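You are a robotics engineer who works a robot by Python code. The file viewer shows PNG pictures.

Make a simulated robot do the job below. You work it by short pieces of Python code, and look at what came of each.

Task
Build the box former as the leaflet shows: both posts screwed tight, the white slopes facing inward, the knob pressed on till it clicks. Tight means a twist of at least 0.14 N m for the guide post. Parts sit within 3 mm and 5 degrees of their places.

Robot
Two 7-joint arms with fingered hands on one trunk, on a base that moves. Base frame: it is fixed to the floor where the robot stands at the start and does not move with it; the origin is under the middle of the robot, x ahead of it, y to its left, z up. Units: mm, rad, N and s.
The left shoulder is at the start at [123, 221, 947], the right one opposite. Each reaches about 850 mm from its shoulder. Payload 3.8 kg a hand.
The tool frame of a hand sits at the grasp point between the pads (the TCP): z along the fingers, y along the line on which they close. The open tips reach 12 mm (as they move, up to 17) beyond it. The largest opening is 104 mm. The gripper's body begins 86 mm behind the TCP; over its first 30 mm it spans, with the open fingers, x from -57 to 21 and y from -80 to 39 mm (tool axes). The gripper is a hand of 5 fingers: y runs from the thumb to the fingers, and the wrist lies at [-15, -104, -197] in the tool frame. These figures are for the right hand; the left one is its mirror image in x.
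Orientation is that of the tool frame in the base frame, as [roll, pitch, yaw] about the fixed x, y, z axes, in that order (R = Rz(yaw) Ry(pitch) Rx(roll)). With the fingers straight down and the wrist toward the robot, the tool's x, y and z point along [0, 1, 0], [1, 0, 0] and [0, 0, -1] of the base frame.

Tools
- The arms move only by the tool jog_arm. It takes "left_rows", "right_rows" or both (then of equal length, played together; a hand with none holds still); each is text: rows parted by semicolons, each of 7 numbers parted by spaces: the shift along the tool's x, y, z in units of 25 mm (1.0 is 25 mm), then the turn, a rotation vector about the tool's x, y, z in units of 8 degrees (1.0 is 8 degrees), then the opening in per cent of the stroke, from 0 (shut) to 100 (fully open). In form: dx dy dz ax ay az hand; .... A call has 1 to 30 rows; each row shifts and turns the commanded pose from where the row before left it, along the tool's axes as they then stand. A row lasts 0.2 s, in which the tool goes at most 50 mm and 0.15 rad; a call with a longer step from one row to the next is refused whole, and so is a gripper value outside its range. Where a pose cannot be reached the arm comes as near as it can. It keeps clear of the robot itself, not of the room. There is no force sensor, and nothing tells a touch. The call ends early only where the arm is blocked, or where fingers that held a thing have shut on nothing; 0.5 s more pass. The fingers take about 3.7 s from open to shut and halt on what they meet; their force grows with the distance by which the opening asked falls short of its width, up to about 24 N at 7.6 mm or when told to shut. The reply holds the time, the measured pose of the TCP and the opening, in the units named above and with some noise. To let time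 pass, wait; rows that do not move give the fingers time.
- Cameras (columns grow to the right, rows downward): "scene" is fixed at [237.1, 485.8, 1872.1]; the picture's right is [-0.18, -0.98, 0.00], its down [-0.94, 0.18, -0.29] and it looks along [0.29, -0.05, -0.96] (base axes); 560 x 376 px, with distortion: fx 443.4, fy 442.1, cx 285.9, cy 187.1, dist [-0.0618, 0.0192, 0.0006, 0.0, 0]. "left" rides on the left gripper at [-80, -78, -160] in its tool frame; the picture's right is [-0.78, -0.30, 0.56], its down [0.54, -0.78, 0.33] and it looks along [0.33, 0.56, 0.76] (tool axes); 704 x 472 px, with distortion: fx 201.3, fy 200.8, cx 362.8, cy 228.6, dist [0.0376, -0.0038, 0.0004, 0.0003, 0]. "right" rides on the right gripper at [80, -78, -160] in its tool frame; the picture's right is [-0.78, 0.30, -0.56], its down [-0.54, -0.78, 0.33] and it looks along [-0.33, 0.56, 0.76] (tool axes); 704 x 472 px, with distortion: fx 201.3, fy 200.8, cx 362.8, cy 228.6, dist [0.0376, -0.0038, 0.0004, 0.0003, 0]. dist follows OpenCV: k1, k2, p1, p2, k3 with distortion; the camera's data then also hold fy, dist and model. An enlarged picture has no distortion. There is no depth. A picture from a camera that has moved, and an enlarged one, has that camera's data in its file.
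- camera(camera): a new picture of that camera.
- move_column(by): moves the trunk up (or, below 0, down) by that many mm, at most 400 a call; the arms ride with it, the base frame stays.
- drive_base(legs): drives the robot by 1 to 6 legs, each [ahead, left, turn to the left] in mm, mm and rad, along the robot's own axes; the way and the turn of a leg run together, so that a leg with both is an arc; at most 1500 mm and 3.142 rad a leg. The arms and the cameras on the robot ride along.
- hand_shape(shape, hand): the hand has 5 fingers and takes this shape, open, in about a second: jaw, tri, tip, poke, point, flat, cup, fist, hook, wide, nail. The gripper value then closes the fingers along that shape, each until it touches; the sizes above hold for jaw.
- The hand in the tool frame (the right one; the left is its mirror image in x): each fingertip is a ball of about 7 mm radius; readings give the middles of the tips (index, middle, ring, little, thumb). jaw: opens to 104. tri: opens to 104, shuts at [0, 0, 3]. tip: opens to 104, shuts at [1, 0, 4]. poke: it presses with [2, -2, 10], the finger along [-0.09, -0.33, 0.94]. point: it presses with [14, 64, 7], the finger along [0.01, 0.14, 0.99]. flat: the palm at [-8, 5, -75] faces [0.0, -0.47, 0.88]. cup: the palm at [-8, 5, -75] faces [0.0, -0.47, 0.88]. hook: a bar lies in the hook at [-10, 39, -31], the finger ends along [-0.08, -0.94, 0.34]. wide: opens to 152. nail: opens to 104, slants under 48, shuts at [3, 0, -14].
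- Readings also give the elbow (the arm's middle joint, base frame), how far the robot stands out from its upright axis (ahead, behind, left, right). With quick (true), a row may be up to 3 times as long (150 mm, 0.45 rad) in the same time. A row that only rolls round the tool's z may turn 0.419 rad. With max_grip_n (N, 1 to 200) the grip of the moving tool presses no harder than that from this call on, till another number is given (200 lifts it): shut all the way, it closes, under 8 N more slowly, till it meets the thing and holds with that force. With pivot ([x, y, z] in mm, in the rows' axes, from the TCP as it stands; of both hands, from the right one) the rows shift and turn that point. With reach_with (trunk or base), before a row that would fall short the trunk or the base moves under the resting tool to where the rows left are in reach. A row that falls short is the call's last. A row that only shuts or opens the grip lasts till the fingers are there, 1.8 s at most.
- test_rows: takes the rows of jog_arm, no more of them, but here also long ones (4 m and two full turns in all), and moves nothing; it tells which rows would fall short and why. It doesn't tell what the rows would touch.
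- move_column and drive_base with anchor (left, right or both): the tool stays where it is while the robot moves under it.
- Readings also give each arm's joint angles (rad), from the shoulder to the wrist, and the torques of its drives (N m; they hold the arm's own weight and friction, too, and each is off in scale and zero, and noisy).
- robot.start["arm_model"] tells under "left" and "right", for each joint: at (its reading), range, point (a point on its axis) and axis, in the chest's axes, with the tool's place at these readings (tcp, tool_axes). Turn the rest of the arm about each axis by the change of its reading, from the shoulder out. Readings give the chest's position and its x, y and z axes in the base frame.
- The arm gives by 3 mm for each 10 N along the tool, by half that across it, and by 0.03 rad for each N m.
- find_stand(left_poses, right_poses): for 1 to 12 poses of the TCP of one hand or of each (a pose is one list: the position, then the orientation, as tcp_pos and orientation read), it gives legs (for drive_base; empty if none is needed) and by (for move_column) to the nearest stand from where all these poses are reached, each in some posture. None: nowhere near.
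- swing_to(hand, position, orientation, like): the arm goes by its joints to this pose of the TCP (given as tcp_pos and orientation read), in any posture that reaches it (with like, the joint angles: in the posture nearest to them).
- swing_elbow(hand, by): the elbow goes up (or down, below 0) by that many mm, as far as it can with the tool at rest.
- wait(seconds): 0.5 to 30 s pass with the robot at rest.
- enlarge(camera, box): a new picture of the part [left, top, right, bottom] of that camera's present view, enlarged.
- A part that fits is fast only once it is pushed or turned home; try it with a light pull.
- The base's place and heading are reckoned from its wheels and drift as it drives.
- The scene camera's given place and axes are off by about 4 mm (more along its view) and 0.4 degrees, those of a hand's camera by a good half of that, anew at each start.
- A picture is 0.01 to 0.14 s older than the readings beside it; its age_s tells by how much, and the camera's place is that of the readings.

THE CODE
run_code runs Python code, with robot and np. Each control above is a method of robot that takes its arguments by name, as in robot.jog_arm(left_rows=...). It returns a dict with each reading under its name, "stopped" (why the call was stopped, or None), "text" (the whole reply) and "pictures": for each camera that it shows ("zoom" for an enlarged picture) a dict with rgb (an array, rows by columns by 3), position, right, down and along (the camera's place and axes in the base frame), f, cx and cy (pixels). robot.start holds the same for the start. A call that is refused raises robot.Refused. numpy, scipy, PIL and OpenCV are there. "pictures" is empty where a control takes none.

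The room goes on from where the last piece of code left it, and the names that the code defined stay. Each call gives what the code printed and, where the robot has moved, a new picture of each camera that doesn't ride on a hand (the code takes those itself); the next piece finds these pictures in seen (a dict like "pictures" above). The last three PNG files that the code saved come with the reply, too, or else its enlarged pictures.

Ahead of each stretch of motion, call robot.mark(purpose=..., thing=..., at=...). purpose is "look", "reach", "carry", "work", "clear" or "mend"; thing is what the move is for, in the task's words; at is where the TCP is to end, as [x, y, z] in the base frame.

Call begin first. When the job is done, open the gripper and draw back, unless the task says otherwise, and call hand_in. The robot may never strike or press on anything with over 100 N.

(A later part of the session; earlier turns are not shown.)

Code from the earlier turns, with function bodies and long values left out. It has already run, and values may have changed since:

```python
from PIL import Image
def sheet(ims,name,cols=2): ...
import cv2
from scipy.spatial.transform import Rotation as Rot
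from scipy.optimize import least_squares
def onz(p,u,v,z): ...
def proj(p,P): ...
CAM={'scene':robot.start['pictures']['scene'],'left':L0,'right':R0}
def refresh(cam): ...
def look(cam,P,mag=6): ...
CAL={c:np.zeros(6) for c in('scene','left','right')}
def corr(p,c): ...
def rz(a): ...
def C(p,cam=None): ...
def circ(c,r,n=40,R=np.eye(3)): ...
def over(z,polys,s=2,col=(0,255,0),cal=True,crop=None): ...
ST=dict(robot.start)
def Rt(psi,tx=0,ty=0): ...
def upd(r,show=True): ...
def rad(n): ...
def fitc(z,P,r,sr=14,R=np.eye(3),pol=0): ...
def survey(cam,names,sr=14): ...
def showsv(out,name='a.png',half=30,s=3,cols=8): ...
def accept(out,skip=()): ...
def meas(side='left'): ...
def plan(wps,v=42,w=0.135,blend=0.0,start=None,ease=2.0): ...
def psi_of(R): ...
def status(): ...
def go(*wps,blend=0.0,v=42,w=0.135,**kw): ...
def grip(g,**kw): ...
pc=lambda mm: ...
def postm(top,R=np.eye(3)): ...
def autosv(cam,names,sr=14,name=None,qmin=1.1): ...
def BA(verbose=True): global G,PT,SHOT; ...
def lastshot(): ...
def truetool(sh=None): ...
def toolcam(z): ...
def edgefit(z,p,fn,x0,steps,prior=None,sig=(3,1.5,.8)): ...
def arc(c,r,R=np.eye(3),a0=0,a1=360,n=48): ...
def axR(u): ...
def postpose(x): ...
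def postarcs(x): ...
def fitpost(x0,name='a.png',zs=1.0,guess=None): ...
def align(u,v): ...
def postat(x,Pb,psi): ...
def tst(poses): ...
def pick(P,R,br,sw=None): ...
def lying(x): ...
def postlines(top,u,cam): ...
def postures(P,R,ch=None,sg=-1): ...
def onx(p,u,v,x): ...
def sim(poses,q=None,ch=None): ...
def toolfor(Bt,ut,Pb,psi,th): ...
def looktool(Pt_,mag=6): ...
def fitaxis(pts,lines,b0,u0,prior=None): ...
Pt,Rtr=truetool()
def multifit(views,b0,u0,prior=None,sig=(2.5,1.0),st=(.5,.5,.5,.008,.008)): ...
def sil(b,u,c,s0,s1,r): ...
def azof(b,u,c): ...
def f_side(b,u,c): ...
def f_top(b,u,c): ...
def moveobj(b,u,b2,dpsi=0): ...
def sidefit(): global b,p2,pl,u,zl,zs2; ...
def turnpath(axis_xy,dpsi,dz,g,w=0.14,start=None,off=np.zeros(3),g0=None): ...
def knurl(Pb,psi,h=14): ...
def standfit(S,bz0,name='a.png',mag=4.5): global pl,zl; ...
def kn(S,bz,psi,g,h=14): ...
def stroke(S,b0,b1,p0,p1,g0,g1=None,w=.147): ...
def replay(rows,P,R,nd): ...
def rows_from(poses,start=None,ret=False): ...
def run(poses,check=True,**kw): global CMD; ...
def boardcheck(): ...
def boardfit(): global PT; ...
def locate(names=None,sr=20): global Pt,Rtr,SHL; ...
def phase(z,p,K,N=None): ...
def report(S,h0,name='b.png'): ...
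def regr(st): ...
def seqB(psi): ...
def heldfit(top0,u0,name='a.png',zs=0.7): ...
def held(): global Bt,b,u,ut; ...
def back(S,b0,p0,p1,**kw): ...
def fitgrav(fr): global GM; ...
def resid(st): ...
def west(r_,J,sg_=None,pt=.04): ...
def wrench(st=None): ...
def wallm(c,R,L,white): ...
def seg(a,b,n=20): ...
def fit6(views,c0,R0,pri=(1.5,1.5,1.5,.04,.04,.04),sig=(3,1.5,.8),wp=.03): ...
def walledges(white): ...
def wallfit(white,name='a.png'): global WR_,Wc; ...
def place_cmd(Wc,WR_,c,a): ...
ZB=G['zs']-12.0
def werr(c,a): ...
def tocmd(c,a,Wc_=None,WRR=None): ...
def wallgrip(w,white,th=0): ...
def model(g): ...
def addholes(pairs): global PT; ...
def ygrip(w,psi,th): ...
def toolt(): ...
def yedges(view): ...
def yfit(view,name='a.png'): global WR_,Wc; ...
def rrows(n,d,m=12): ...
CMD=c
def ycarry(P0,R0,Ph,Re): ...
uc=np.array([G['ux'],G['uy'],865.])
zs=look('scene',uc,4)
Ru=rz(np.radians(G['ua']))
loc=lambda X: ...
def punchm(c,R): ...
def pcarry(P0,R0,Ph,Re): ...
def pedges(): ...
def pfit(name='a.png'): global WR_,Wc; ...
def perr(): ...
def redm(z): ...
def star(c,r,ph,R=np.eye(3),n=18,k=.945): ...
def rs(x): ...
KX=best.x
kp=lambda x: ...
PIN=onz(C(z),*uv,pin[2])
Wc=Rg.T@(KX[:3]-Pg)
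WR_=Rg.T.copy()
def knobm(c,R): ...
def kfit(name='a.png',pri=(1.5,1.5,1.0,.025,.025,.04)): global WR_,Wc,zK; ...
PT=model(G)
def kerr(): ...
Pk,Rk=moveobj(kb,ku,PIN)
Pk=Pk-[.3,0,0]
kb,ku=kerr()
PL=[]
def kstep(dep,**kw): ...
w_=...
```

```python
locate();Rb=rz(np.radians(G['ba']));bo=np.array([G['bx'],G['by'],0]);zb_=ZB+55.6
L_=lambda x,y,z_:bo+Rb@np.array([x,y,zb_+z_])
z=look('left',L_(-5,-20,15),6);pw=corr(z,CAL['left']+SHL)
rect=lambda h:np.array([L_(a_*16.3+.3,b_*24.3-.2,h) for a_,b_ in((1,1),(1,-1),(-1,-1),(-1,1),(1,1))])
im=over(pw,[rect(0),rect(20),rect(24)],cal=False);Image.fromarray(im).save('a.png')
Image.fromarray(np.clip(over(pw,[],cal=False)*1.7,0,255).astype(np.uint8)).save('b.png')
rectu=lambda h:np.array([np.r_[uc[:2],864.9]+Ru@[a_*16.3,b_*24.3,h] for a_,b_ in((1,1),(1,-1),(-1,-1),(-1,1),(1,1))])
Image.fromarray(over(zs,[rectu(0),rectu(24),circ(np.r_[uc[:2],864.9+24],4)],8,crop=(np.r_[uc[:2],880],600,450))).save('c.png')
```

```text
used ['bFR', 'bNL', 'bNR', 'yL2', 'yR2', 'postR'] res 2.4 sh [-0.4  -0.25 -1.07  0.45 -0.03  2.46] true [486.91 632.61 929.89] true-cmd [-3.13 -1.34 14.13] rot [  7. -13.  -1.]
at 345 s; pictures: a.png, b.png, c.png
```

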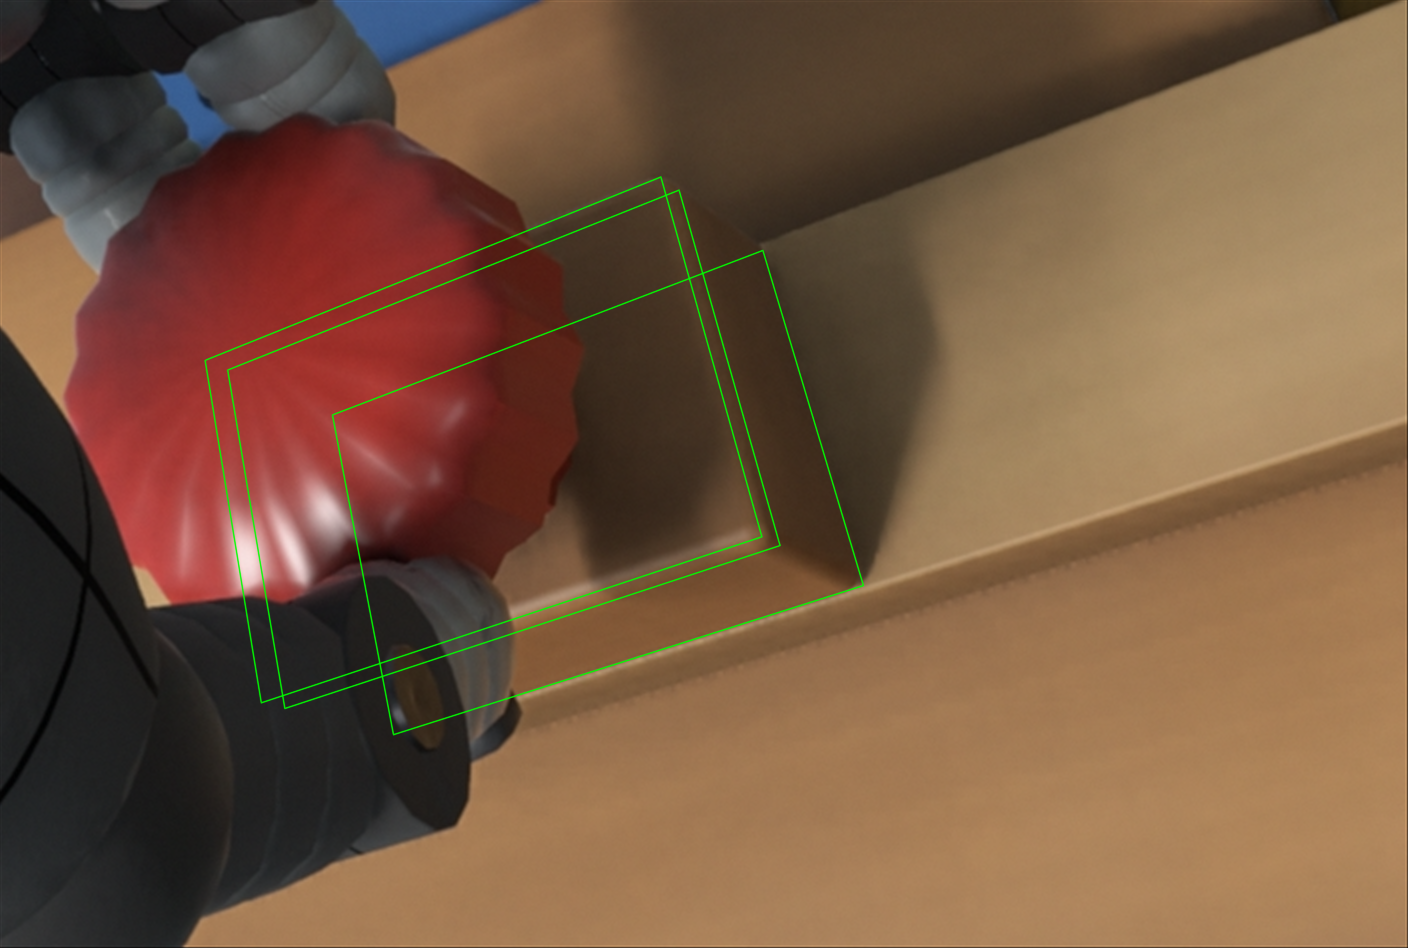

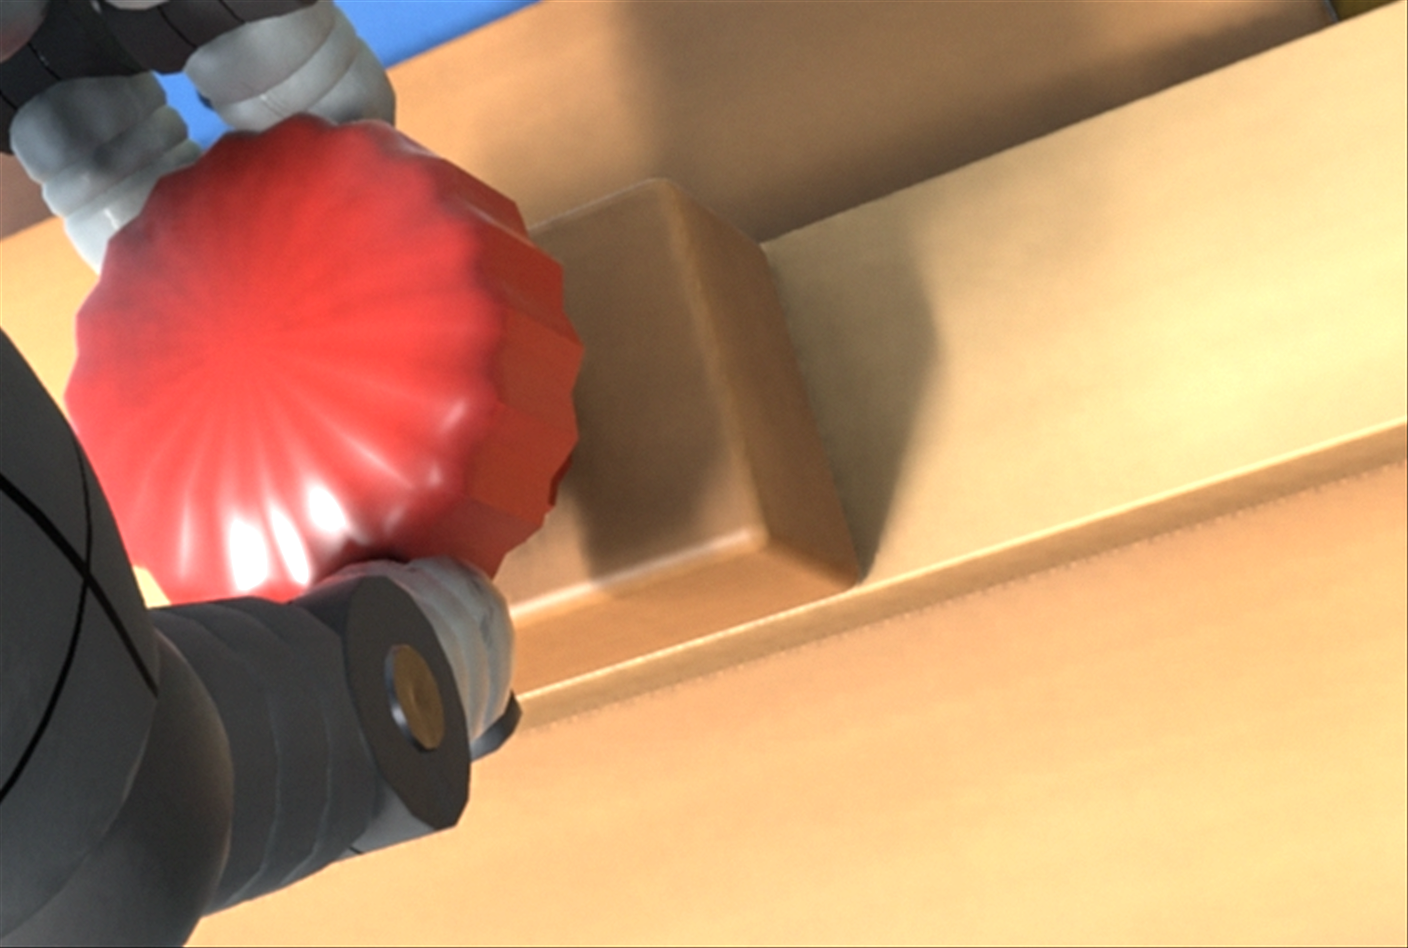

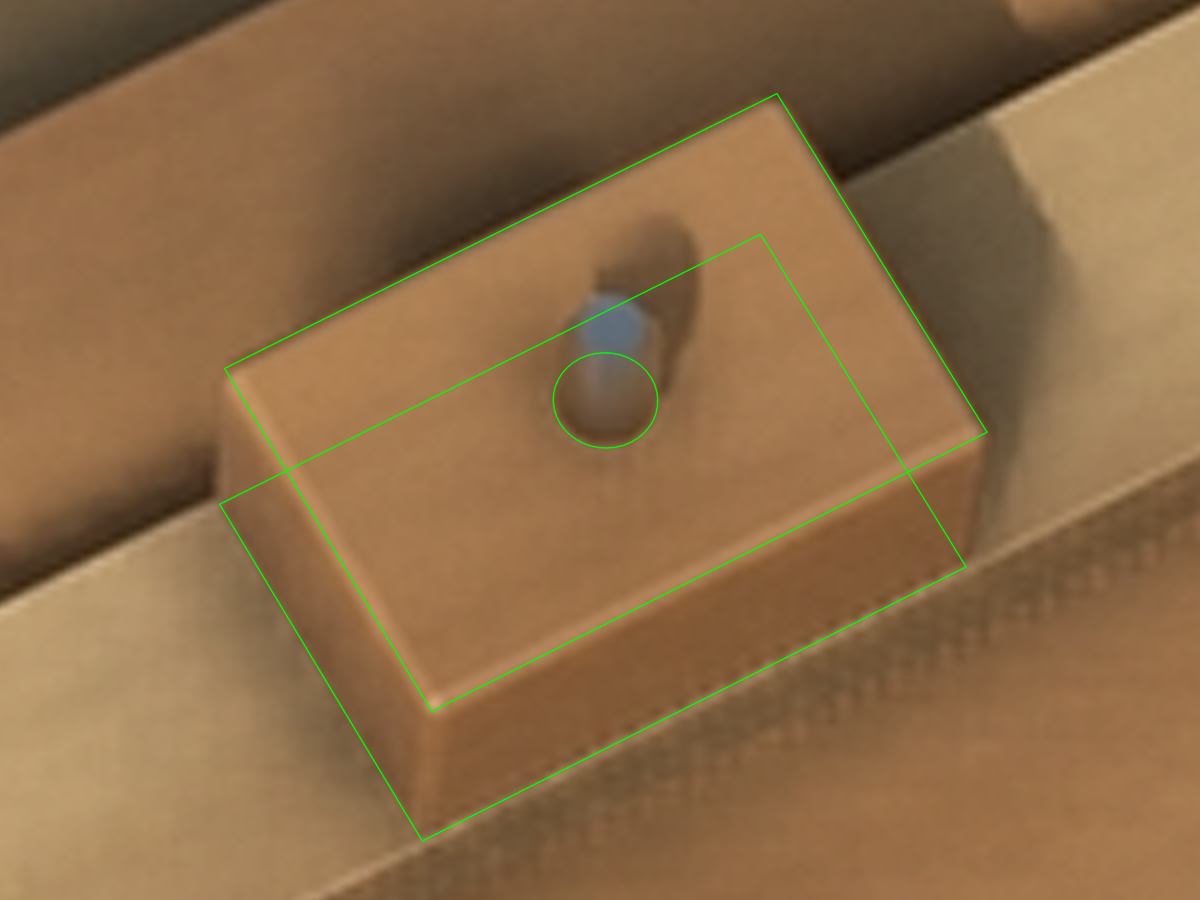

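```python
robot.mark(purpose='work',thing='knob',at=[float(v) for v in Pk-[0,0,7]])
go((Pk-[0,0,13],Rk,0,4),(Pk-[0,0,7],Rk,0,2));w_=wrench();print(w_);locate();kfit(None);kb,ku=kerr()
z=look('left',L_(-5,-20,15),6);pw=corr(z,CAL['left']+SHL)
Image.fromarray(over(pw,[rect(0),rect(24)]+knobm(Pt+Rtr@Wc,Rtr@WR_),cal=False)).save('a.png')
def punchpose():
    zb=look('left',L_(0,-40,0),2.2);pb=corr(zb,CAL['left']+SHL);refresh('scene');zc=look('scene',L_(0,0,0),3.2)
    E1=[(*seg((-16.3,-150,0),(-16.3,-30,0),30),1),(*seg((16.3,-120,0),(16.3,-30,0),30),1),(*seg((-57.6,-75,-12),(-57.6,75,-12),30),1.5),(*seg((57.6,-75,-12),(57.6,-15,-12)),1),(*seg((-55,-77.5,-12),(-20,-77.5,-12)),.7),(*seg((55,-77.5,-12),(25,-77.5,-12)),.7),(*seg((-15,-153.7,0),(0,-153.7,0)),.5)]
    E2=[(*seg((16.3,-120,0),(16.3,-60,0),30),1),(*seg((16.3,125,0),(16.3,80,0),30),1),(*seg((-15,-153.7,0),(15,-153.7,0)),1),(*seg((-15,153.7,0),(10,153.7,0)),1),(*seg((57.6,-75,-12),(57.6,-25,-12)),1)]
    c,R,q=fit6([(zb,pb,E1),(zc,C(zc),E2)],L_(0,0,0),Rb,pri=(2,2,4,.03,.03,.02),sig=(2.5,1.3,.8));print('punch off',Rb.T@(c-L_(0,0,0)),np.degrees(Rot.from_matrix(Rb.T@R).as_rotvec()),round(q,1))
    Image.fromarray(over(pb,punchm(c,R),cal=False)).save('b.png');return c,R
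c_,R_=punchpose()
```

```text
t=347.1 stop=None P=[489.2 633.4 933.1] dP=[-0.83 -0.16 -1.68] dR(mrad)=[1. 3. 2.] psi=28.5 w=27.4 q=[ 1.94  2.05 -0.99  1.82  1.53 -1.46  0.35] tq=[3.55, 0.03, 14.27, -0.79, -0.64, 2.04, -0.02]
[ 0.04  0.64 10.29 -0.   -0.   -0.09]
used ['bFR', 'bNL', 'bNR', 'yL2', 'yR2', 'postR'] res 2.9 sh [ 0.09  0.05  0.41 -0.61  0.35 -0.81] true [488.29 633.34 932.82] true-cmd [-1.74 -0.22 -1.96] rot [-0.  2. -2.]
knob in tool [-0.87 -2.94 -3.8 ] axis [-0.03  0.04 -1.  ] change [-0.41  0.7   0.93] 13.96
knob foot - pin top [-0.38 -1.43 -8.81] axis [0.03 0.02 1.  ]
punch off [-0.47 -0.51  8.2 ] [3.12 2.11 0.94] 18.1
at 347 s; pictures: scene, a.png, b.png
```

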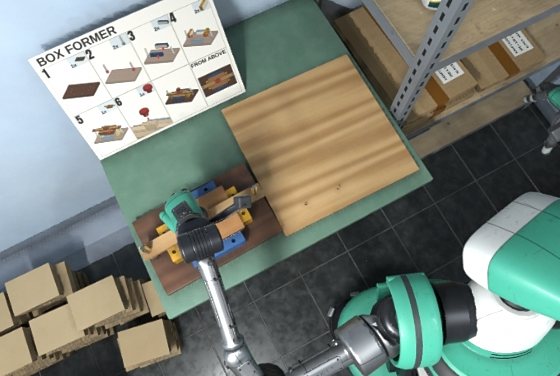

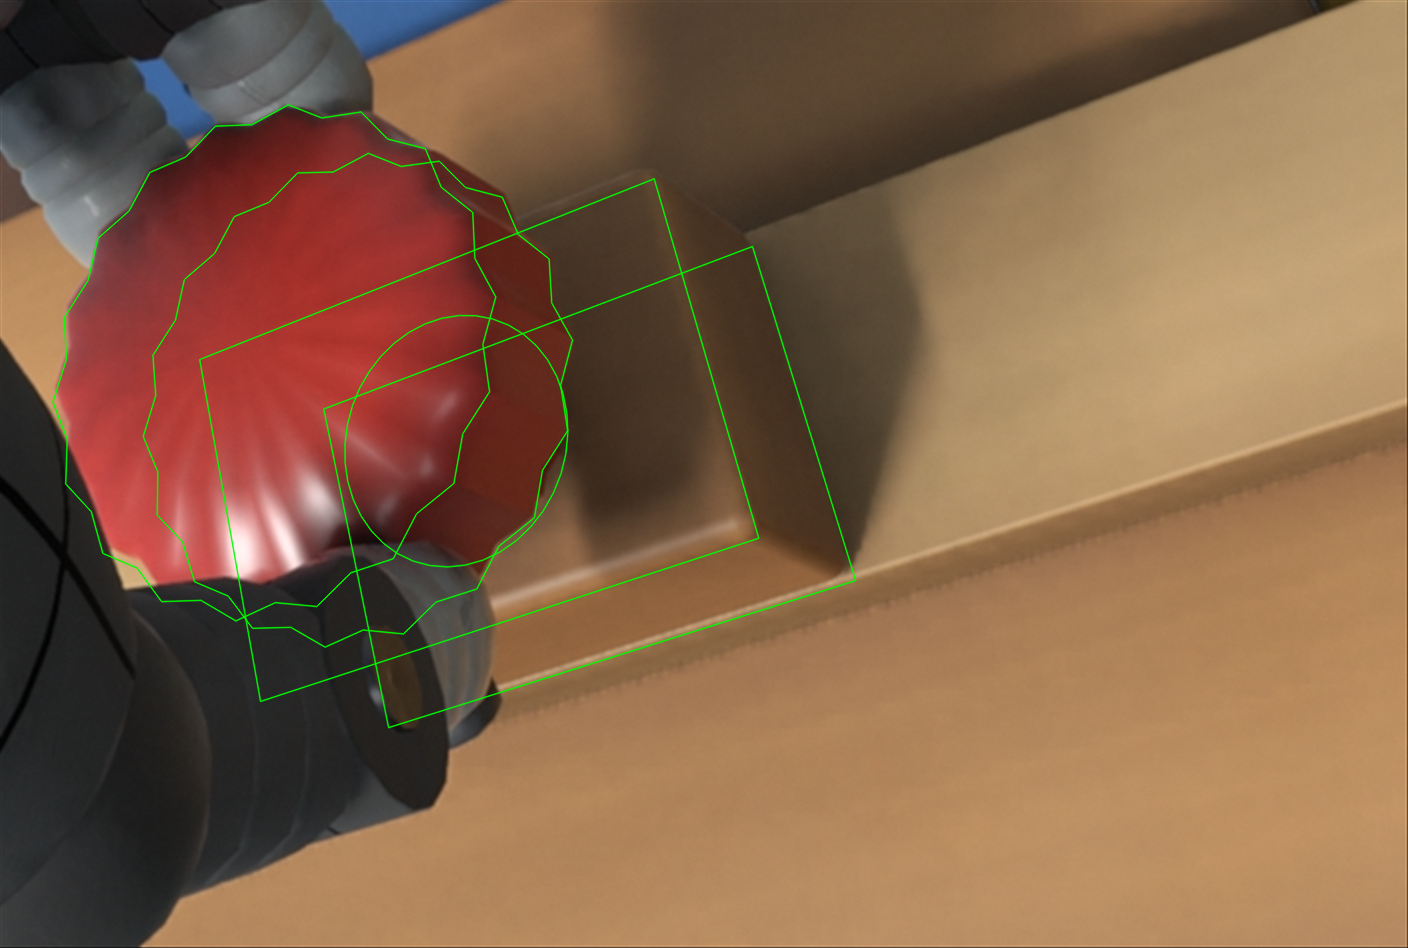

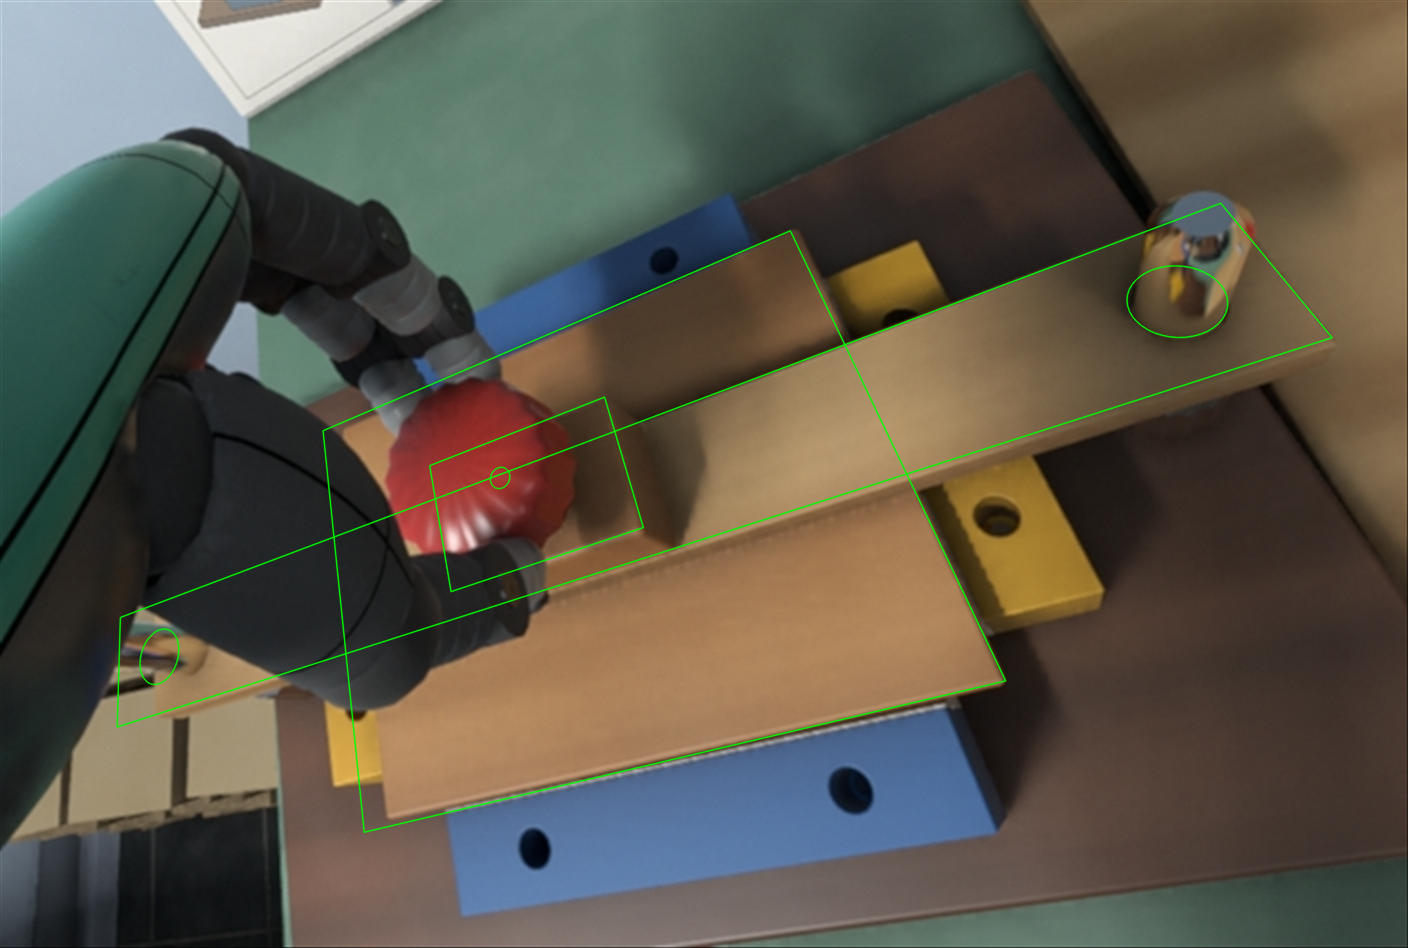

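```python
robot.mark(purpose='work',thing='knob',at=[float(v) for v in Pk-[0,0,14]])
go((Pk-[0,0,14.5],Rk,0,2.5));print(wrench())
P0=CMD[0].copy();g=pc(70);Pf=np.array([450,440,1020.]);Rf=Rt(28)
pp=plan([(P0+[0,0,55],Rk,g,20),(Pf,Rf,100,36)],blend=1.0,start=[P0,Rk,g]);t=tst(pp);print(t);assert t=='ok'
robot.mark(purpose='clear',thing='knob',at=[float(v) for v in Pf])
grip(g);run(pp)
boardfit();locate();Rb=rz(np.radians(G['ba']));bo=np.array([G['bx'],G['by'],0])
z=look('left',L_(0,0,30),6);pw=corr(z,CAL['left']+SHL)
Image.fromarray(over(pw,[],3,cal=False,crop=(L_(0,0,30),600,450))).save('a.png')
zb=look('left',L_(0,0,0),2.6);Image.fromarray(over(corr(zb,CAL['left']+SHL),punchm(L_(0,0,0),Rb)[:3:2],cal=False)).save('b.png')
zc=look('scene',L_(0,0,0),3.2);Image.fromarray(over(zc,punchm(L_(0,0,0),Rb)[:3:2],2)).save('c.png')
```

```text
t=348.4 stop=None P=[487.  631.6 930.2] dP=[-2.99 -2.21  2.93] dR(mrad)=[ 4. -3.  3.] psi=28.6 w=27.6 q=[ 1.95  2.06 -1.01  1.83  1.53 -1.44  0.35] tq=[0.09, -0.5, 8.85, -0.38, -0.28, 0.86, -0.08]
[ 0.69  0.18 -1.79 -0.01 -0.01 -0.04]
ok
t=350.2 stop=None P=[489.3 632.8 927.4] dP=[-0.69 -1.01  0.13] dR(mrad)=[ 1. -2. -1.] psi=28.3 w=67.5 q=[ 1.94  2.06 -1.01  1.83  1.53 -1.44  0.35] tq=[1.34, 0.51, 10.1, -0.36, -0.35, 0.83, -0.06]
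t=352.9 stop=None P=[ 448.   438.4 1020.6] dP=[-2.11 -1.65  0.49] dR(mrad)=[ 2. -1. -4.] psi=27.7 w=103.4 q=[ 1.57  2.   -0.25  2.17  1.78 -1.79  0.86] tq=[1.98, 2.82, 6.28, -2.76, -0.65, 0.61, -0.07]
board moved [-4.03 -9.6   1.92] n 7 res 0.47
used ['yR2', 'postR'] res 0.6 sh [-0.    0.08  0.15  0.2  -0.28  0.27] true [ 448.09  439.34 1020.89] true-cmd [-2.01 -0.7   0.78] rot [ 1.  1. -4.]
at 353 s; pictures: scene, a.png, b.png, c.png
```

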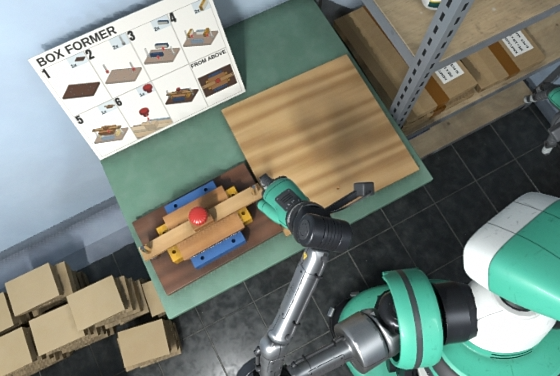

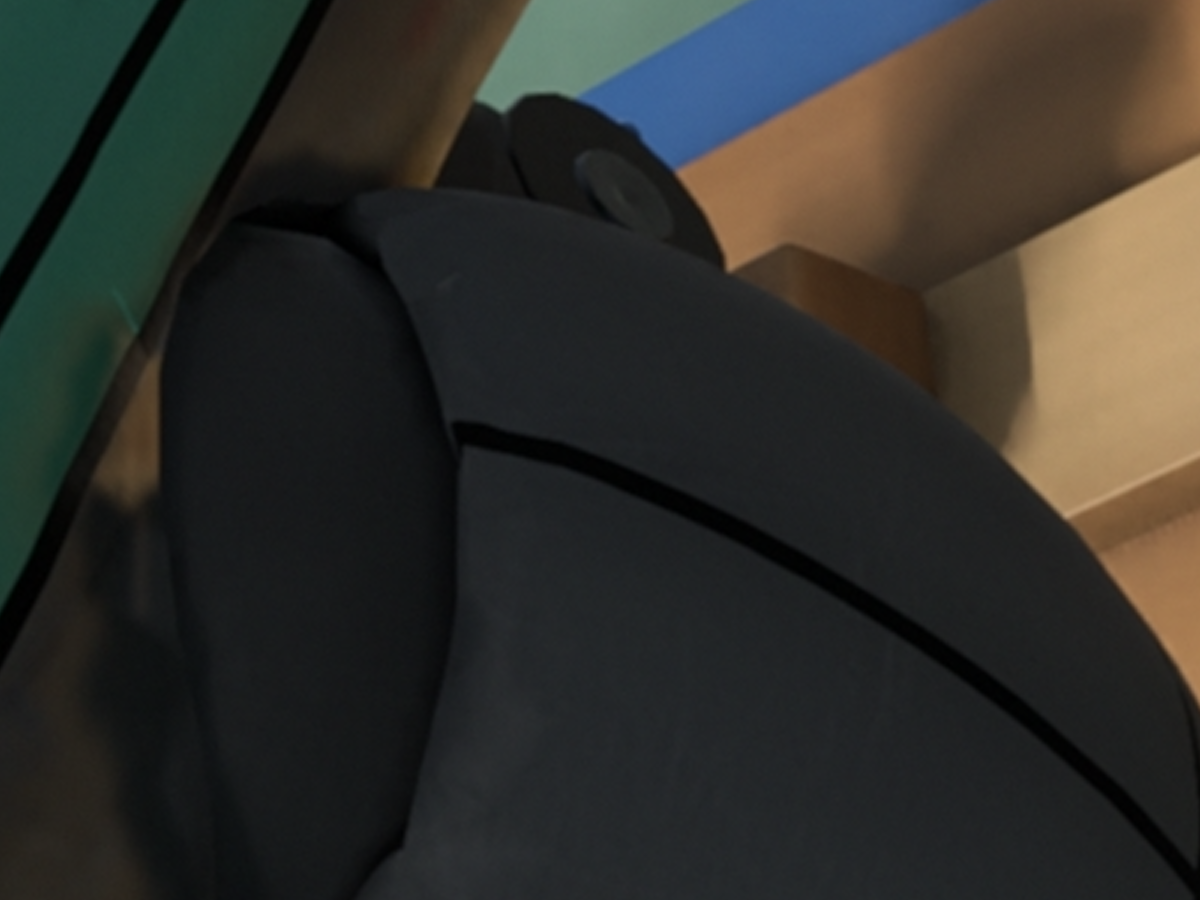

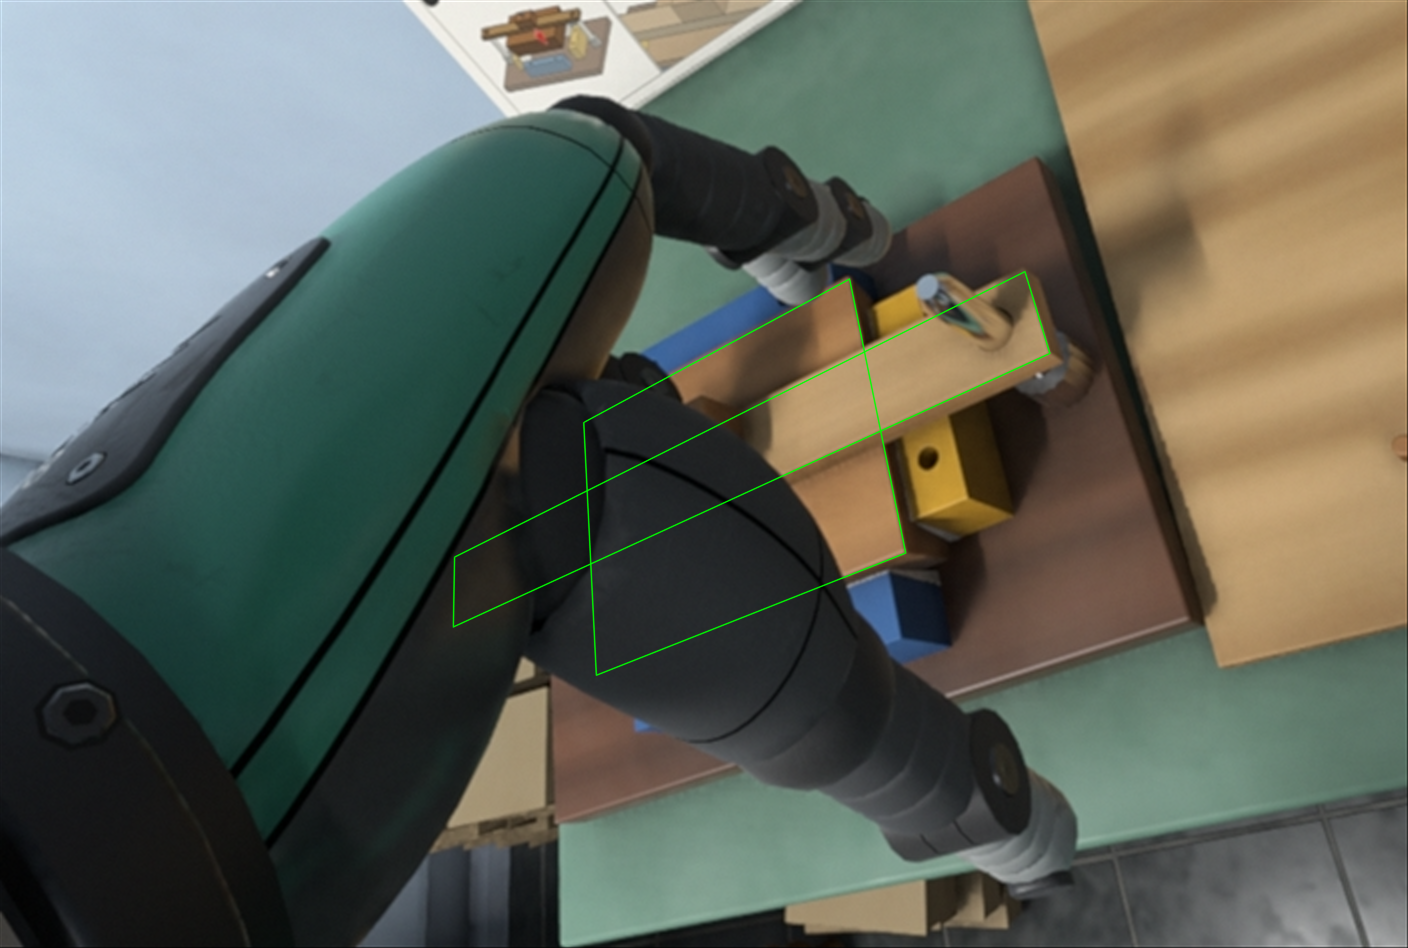

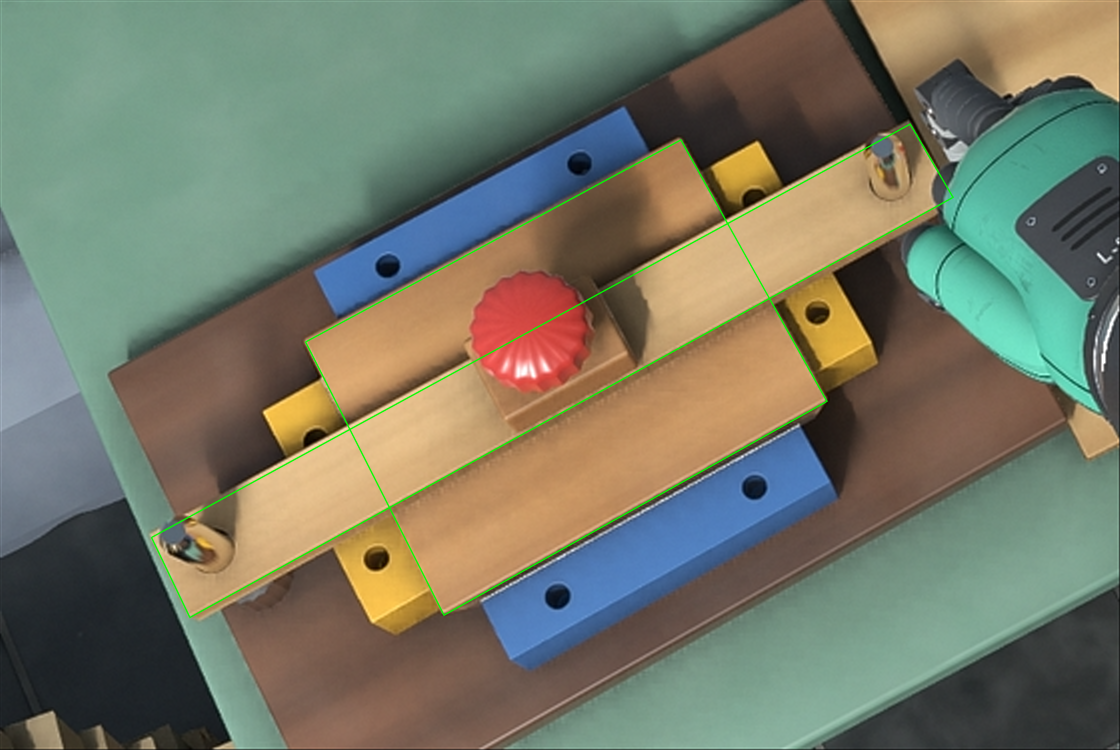

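```python
refresh('right');refresh('scene')
zr=look('right',L_(0,0,30),6);z3=look('scene',L_(0,0,45),6)
Image.fromarray(over(zr,[],4,crop=(L_(0,0,10),600,450))).save('a.png')
cs=redm(z3);hull=cv2.convexHull(cs.astype(np.float32))[:,0];ctr=cs.mean(0);dn=proj(C(z3),L_(0,0,0))-proj(C(z3),L_(0,0,50));dn/=np.linalg.norm(dn);hull=hull[(hull-ctr)@dn<-4]
o=least_squares(lambda x:[np.linalg.norm(onz(C(z3),u,v,zb_+24+31.3)[:2]-x)+.3-KX[4] for u,v in hull],PIN[:2],loss='soft_l1');print('knob rim off pin if seated',Rb.T@np.r_[o.x-PIN[:2],0])
Image.fromarray(over(z3,[circ(np.r_[PIN[:2],zb_+24+31.3],KX[4])],3)).save('b.png')
for n,pn in [('bFL','pFL'),('bFR','pFR'),('bNL','pNL'),('bNR','pNR'),('yL2','pL2'),('yR2','pR2')]:
    P=np.r_[PT[pn][:2],ZB+36];z=look('scene',P);uv,s,q,_,_=fitc(z,P,4.5,8,pol=-1);print(n,Rb.T@(onz(C(z),*uv,ZB+36)-P))
sheet([np.array(Image.fromarray(i).resize((840,564),Image.LANCZOS)) for i in(robot.start['pictures']['scene']['rgb'],CAM['scene']['rgb'])],'c.png')
```

```text
knob rim off pin if seated [0.19 0.31 0.  ]
bFL [ 0.15 -0.47  0.  ]
bFR [-0.02 -0.53  0.  ]
bNL [0.05 0.17 0.  ]
bNR [-0.22  0.28  0.  ]
yL2 [-0.64 -0.02  0.  ]
yR2 [0.22 0.07 0.  ]
at 353 s; pictures: a.png, b.png, c.png
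```

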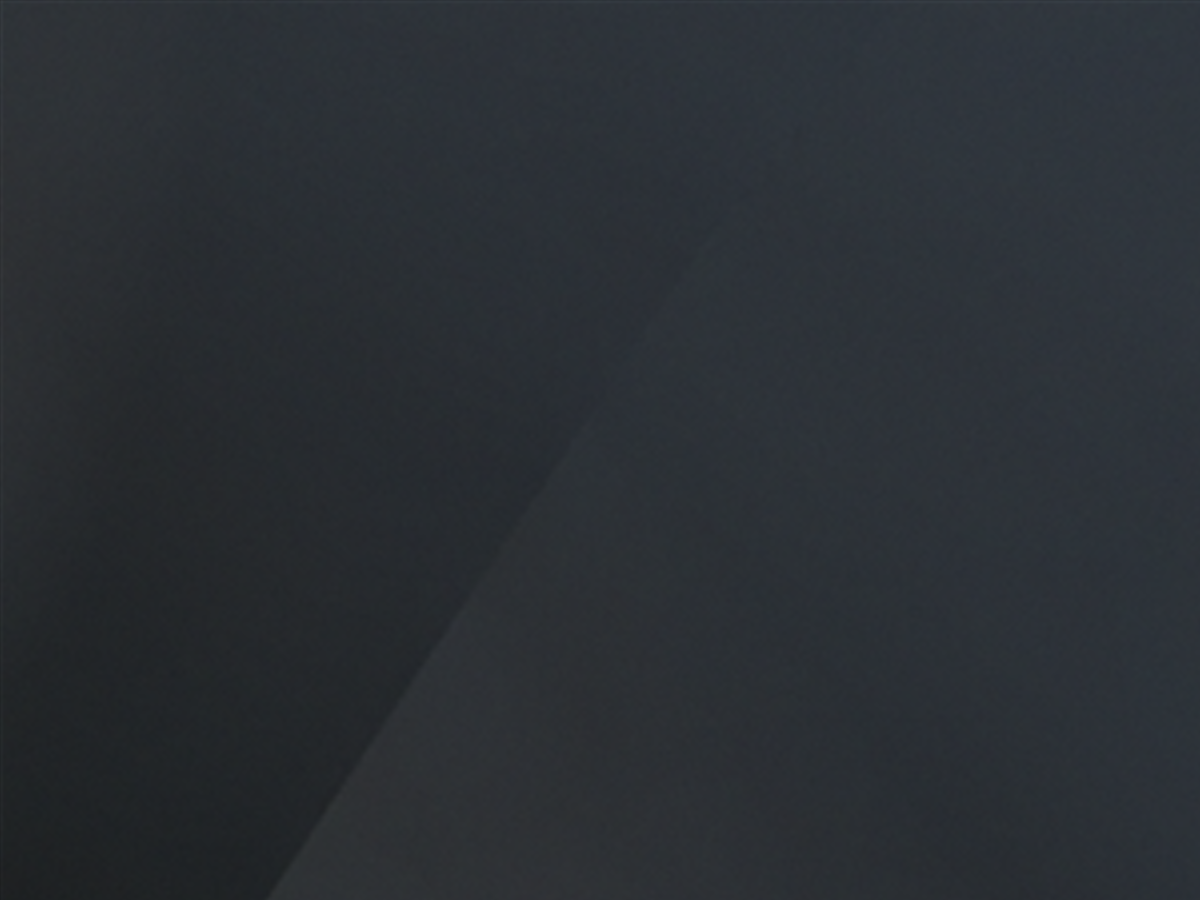

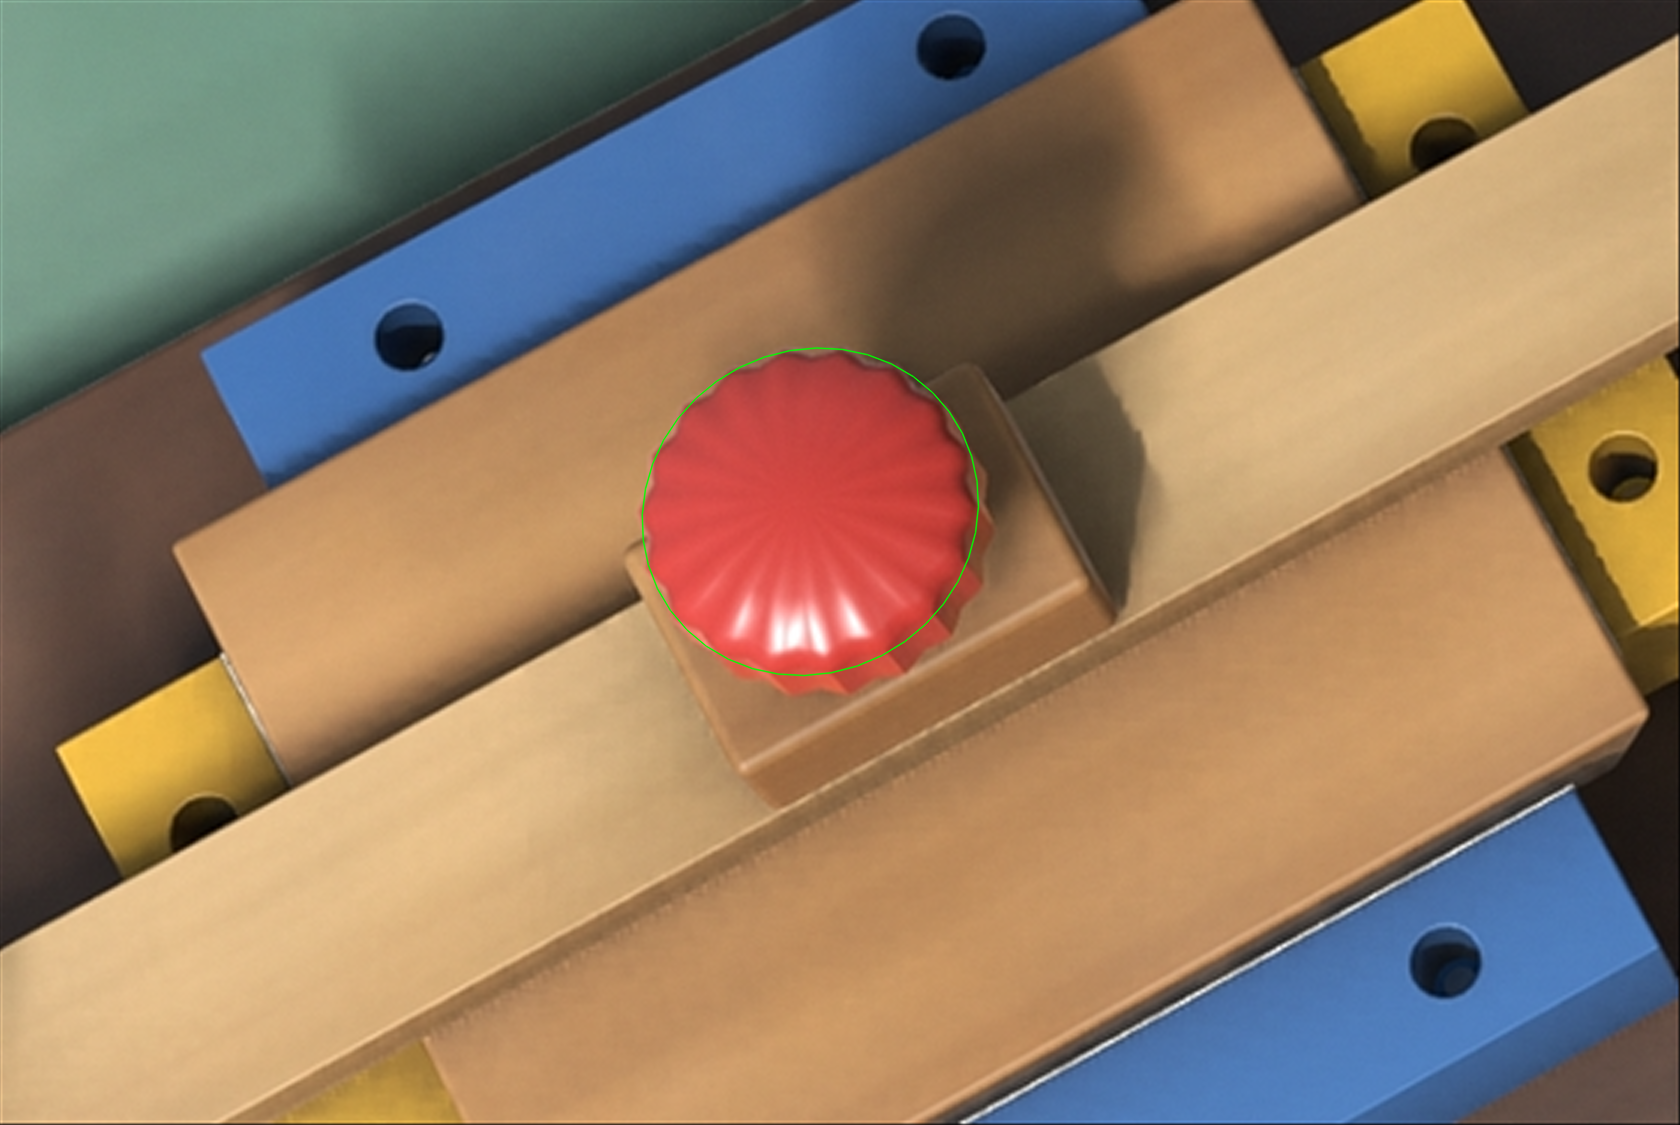

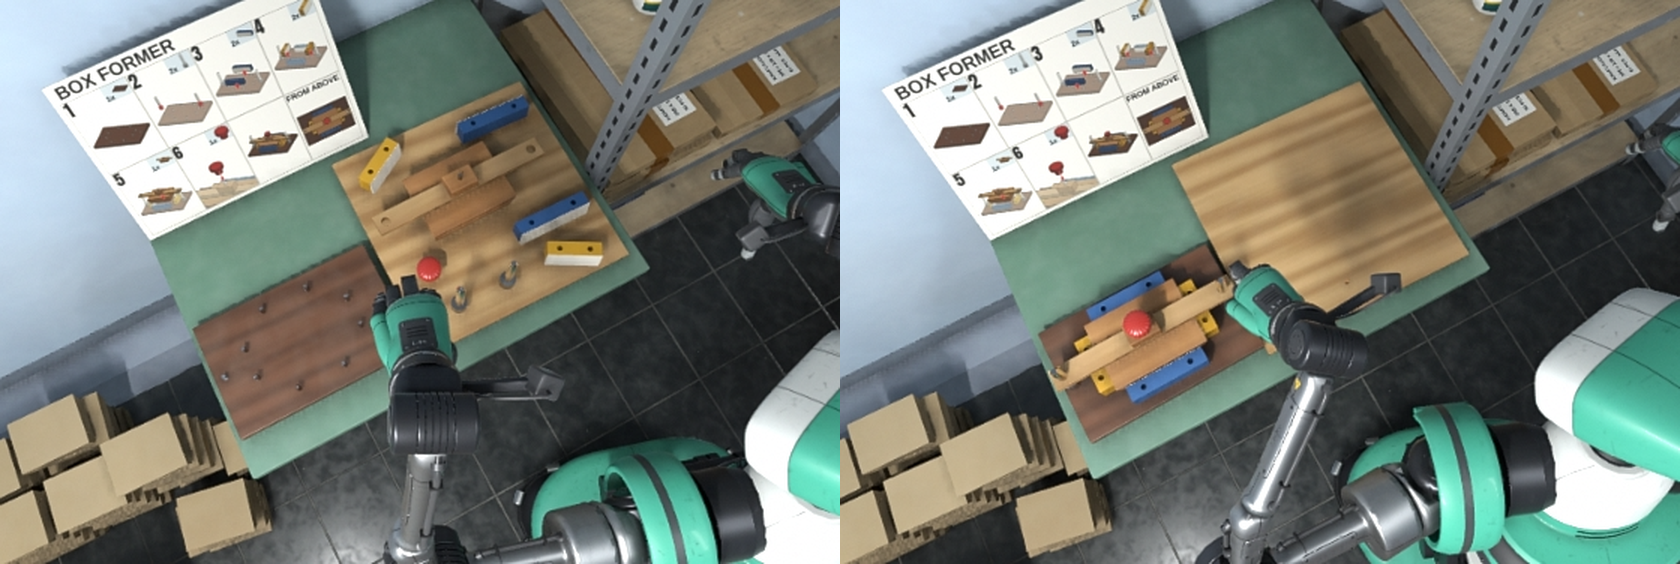

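Request:
hand_in()

```text
Handed in.
```

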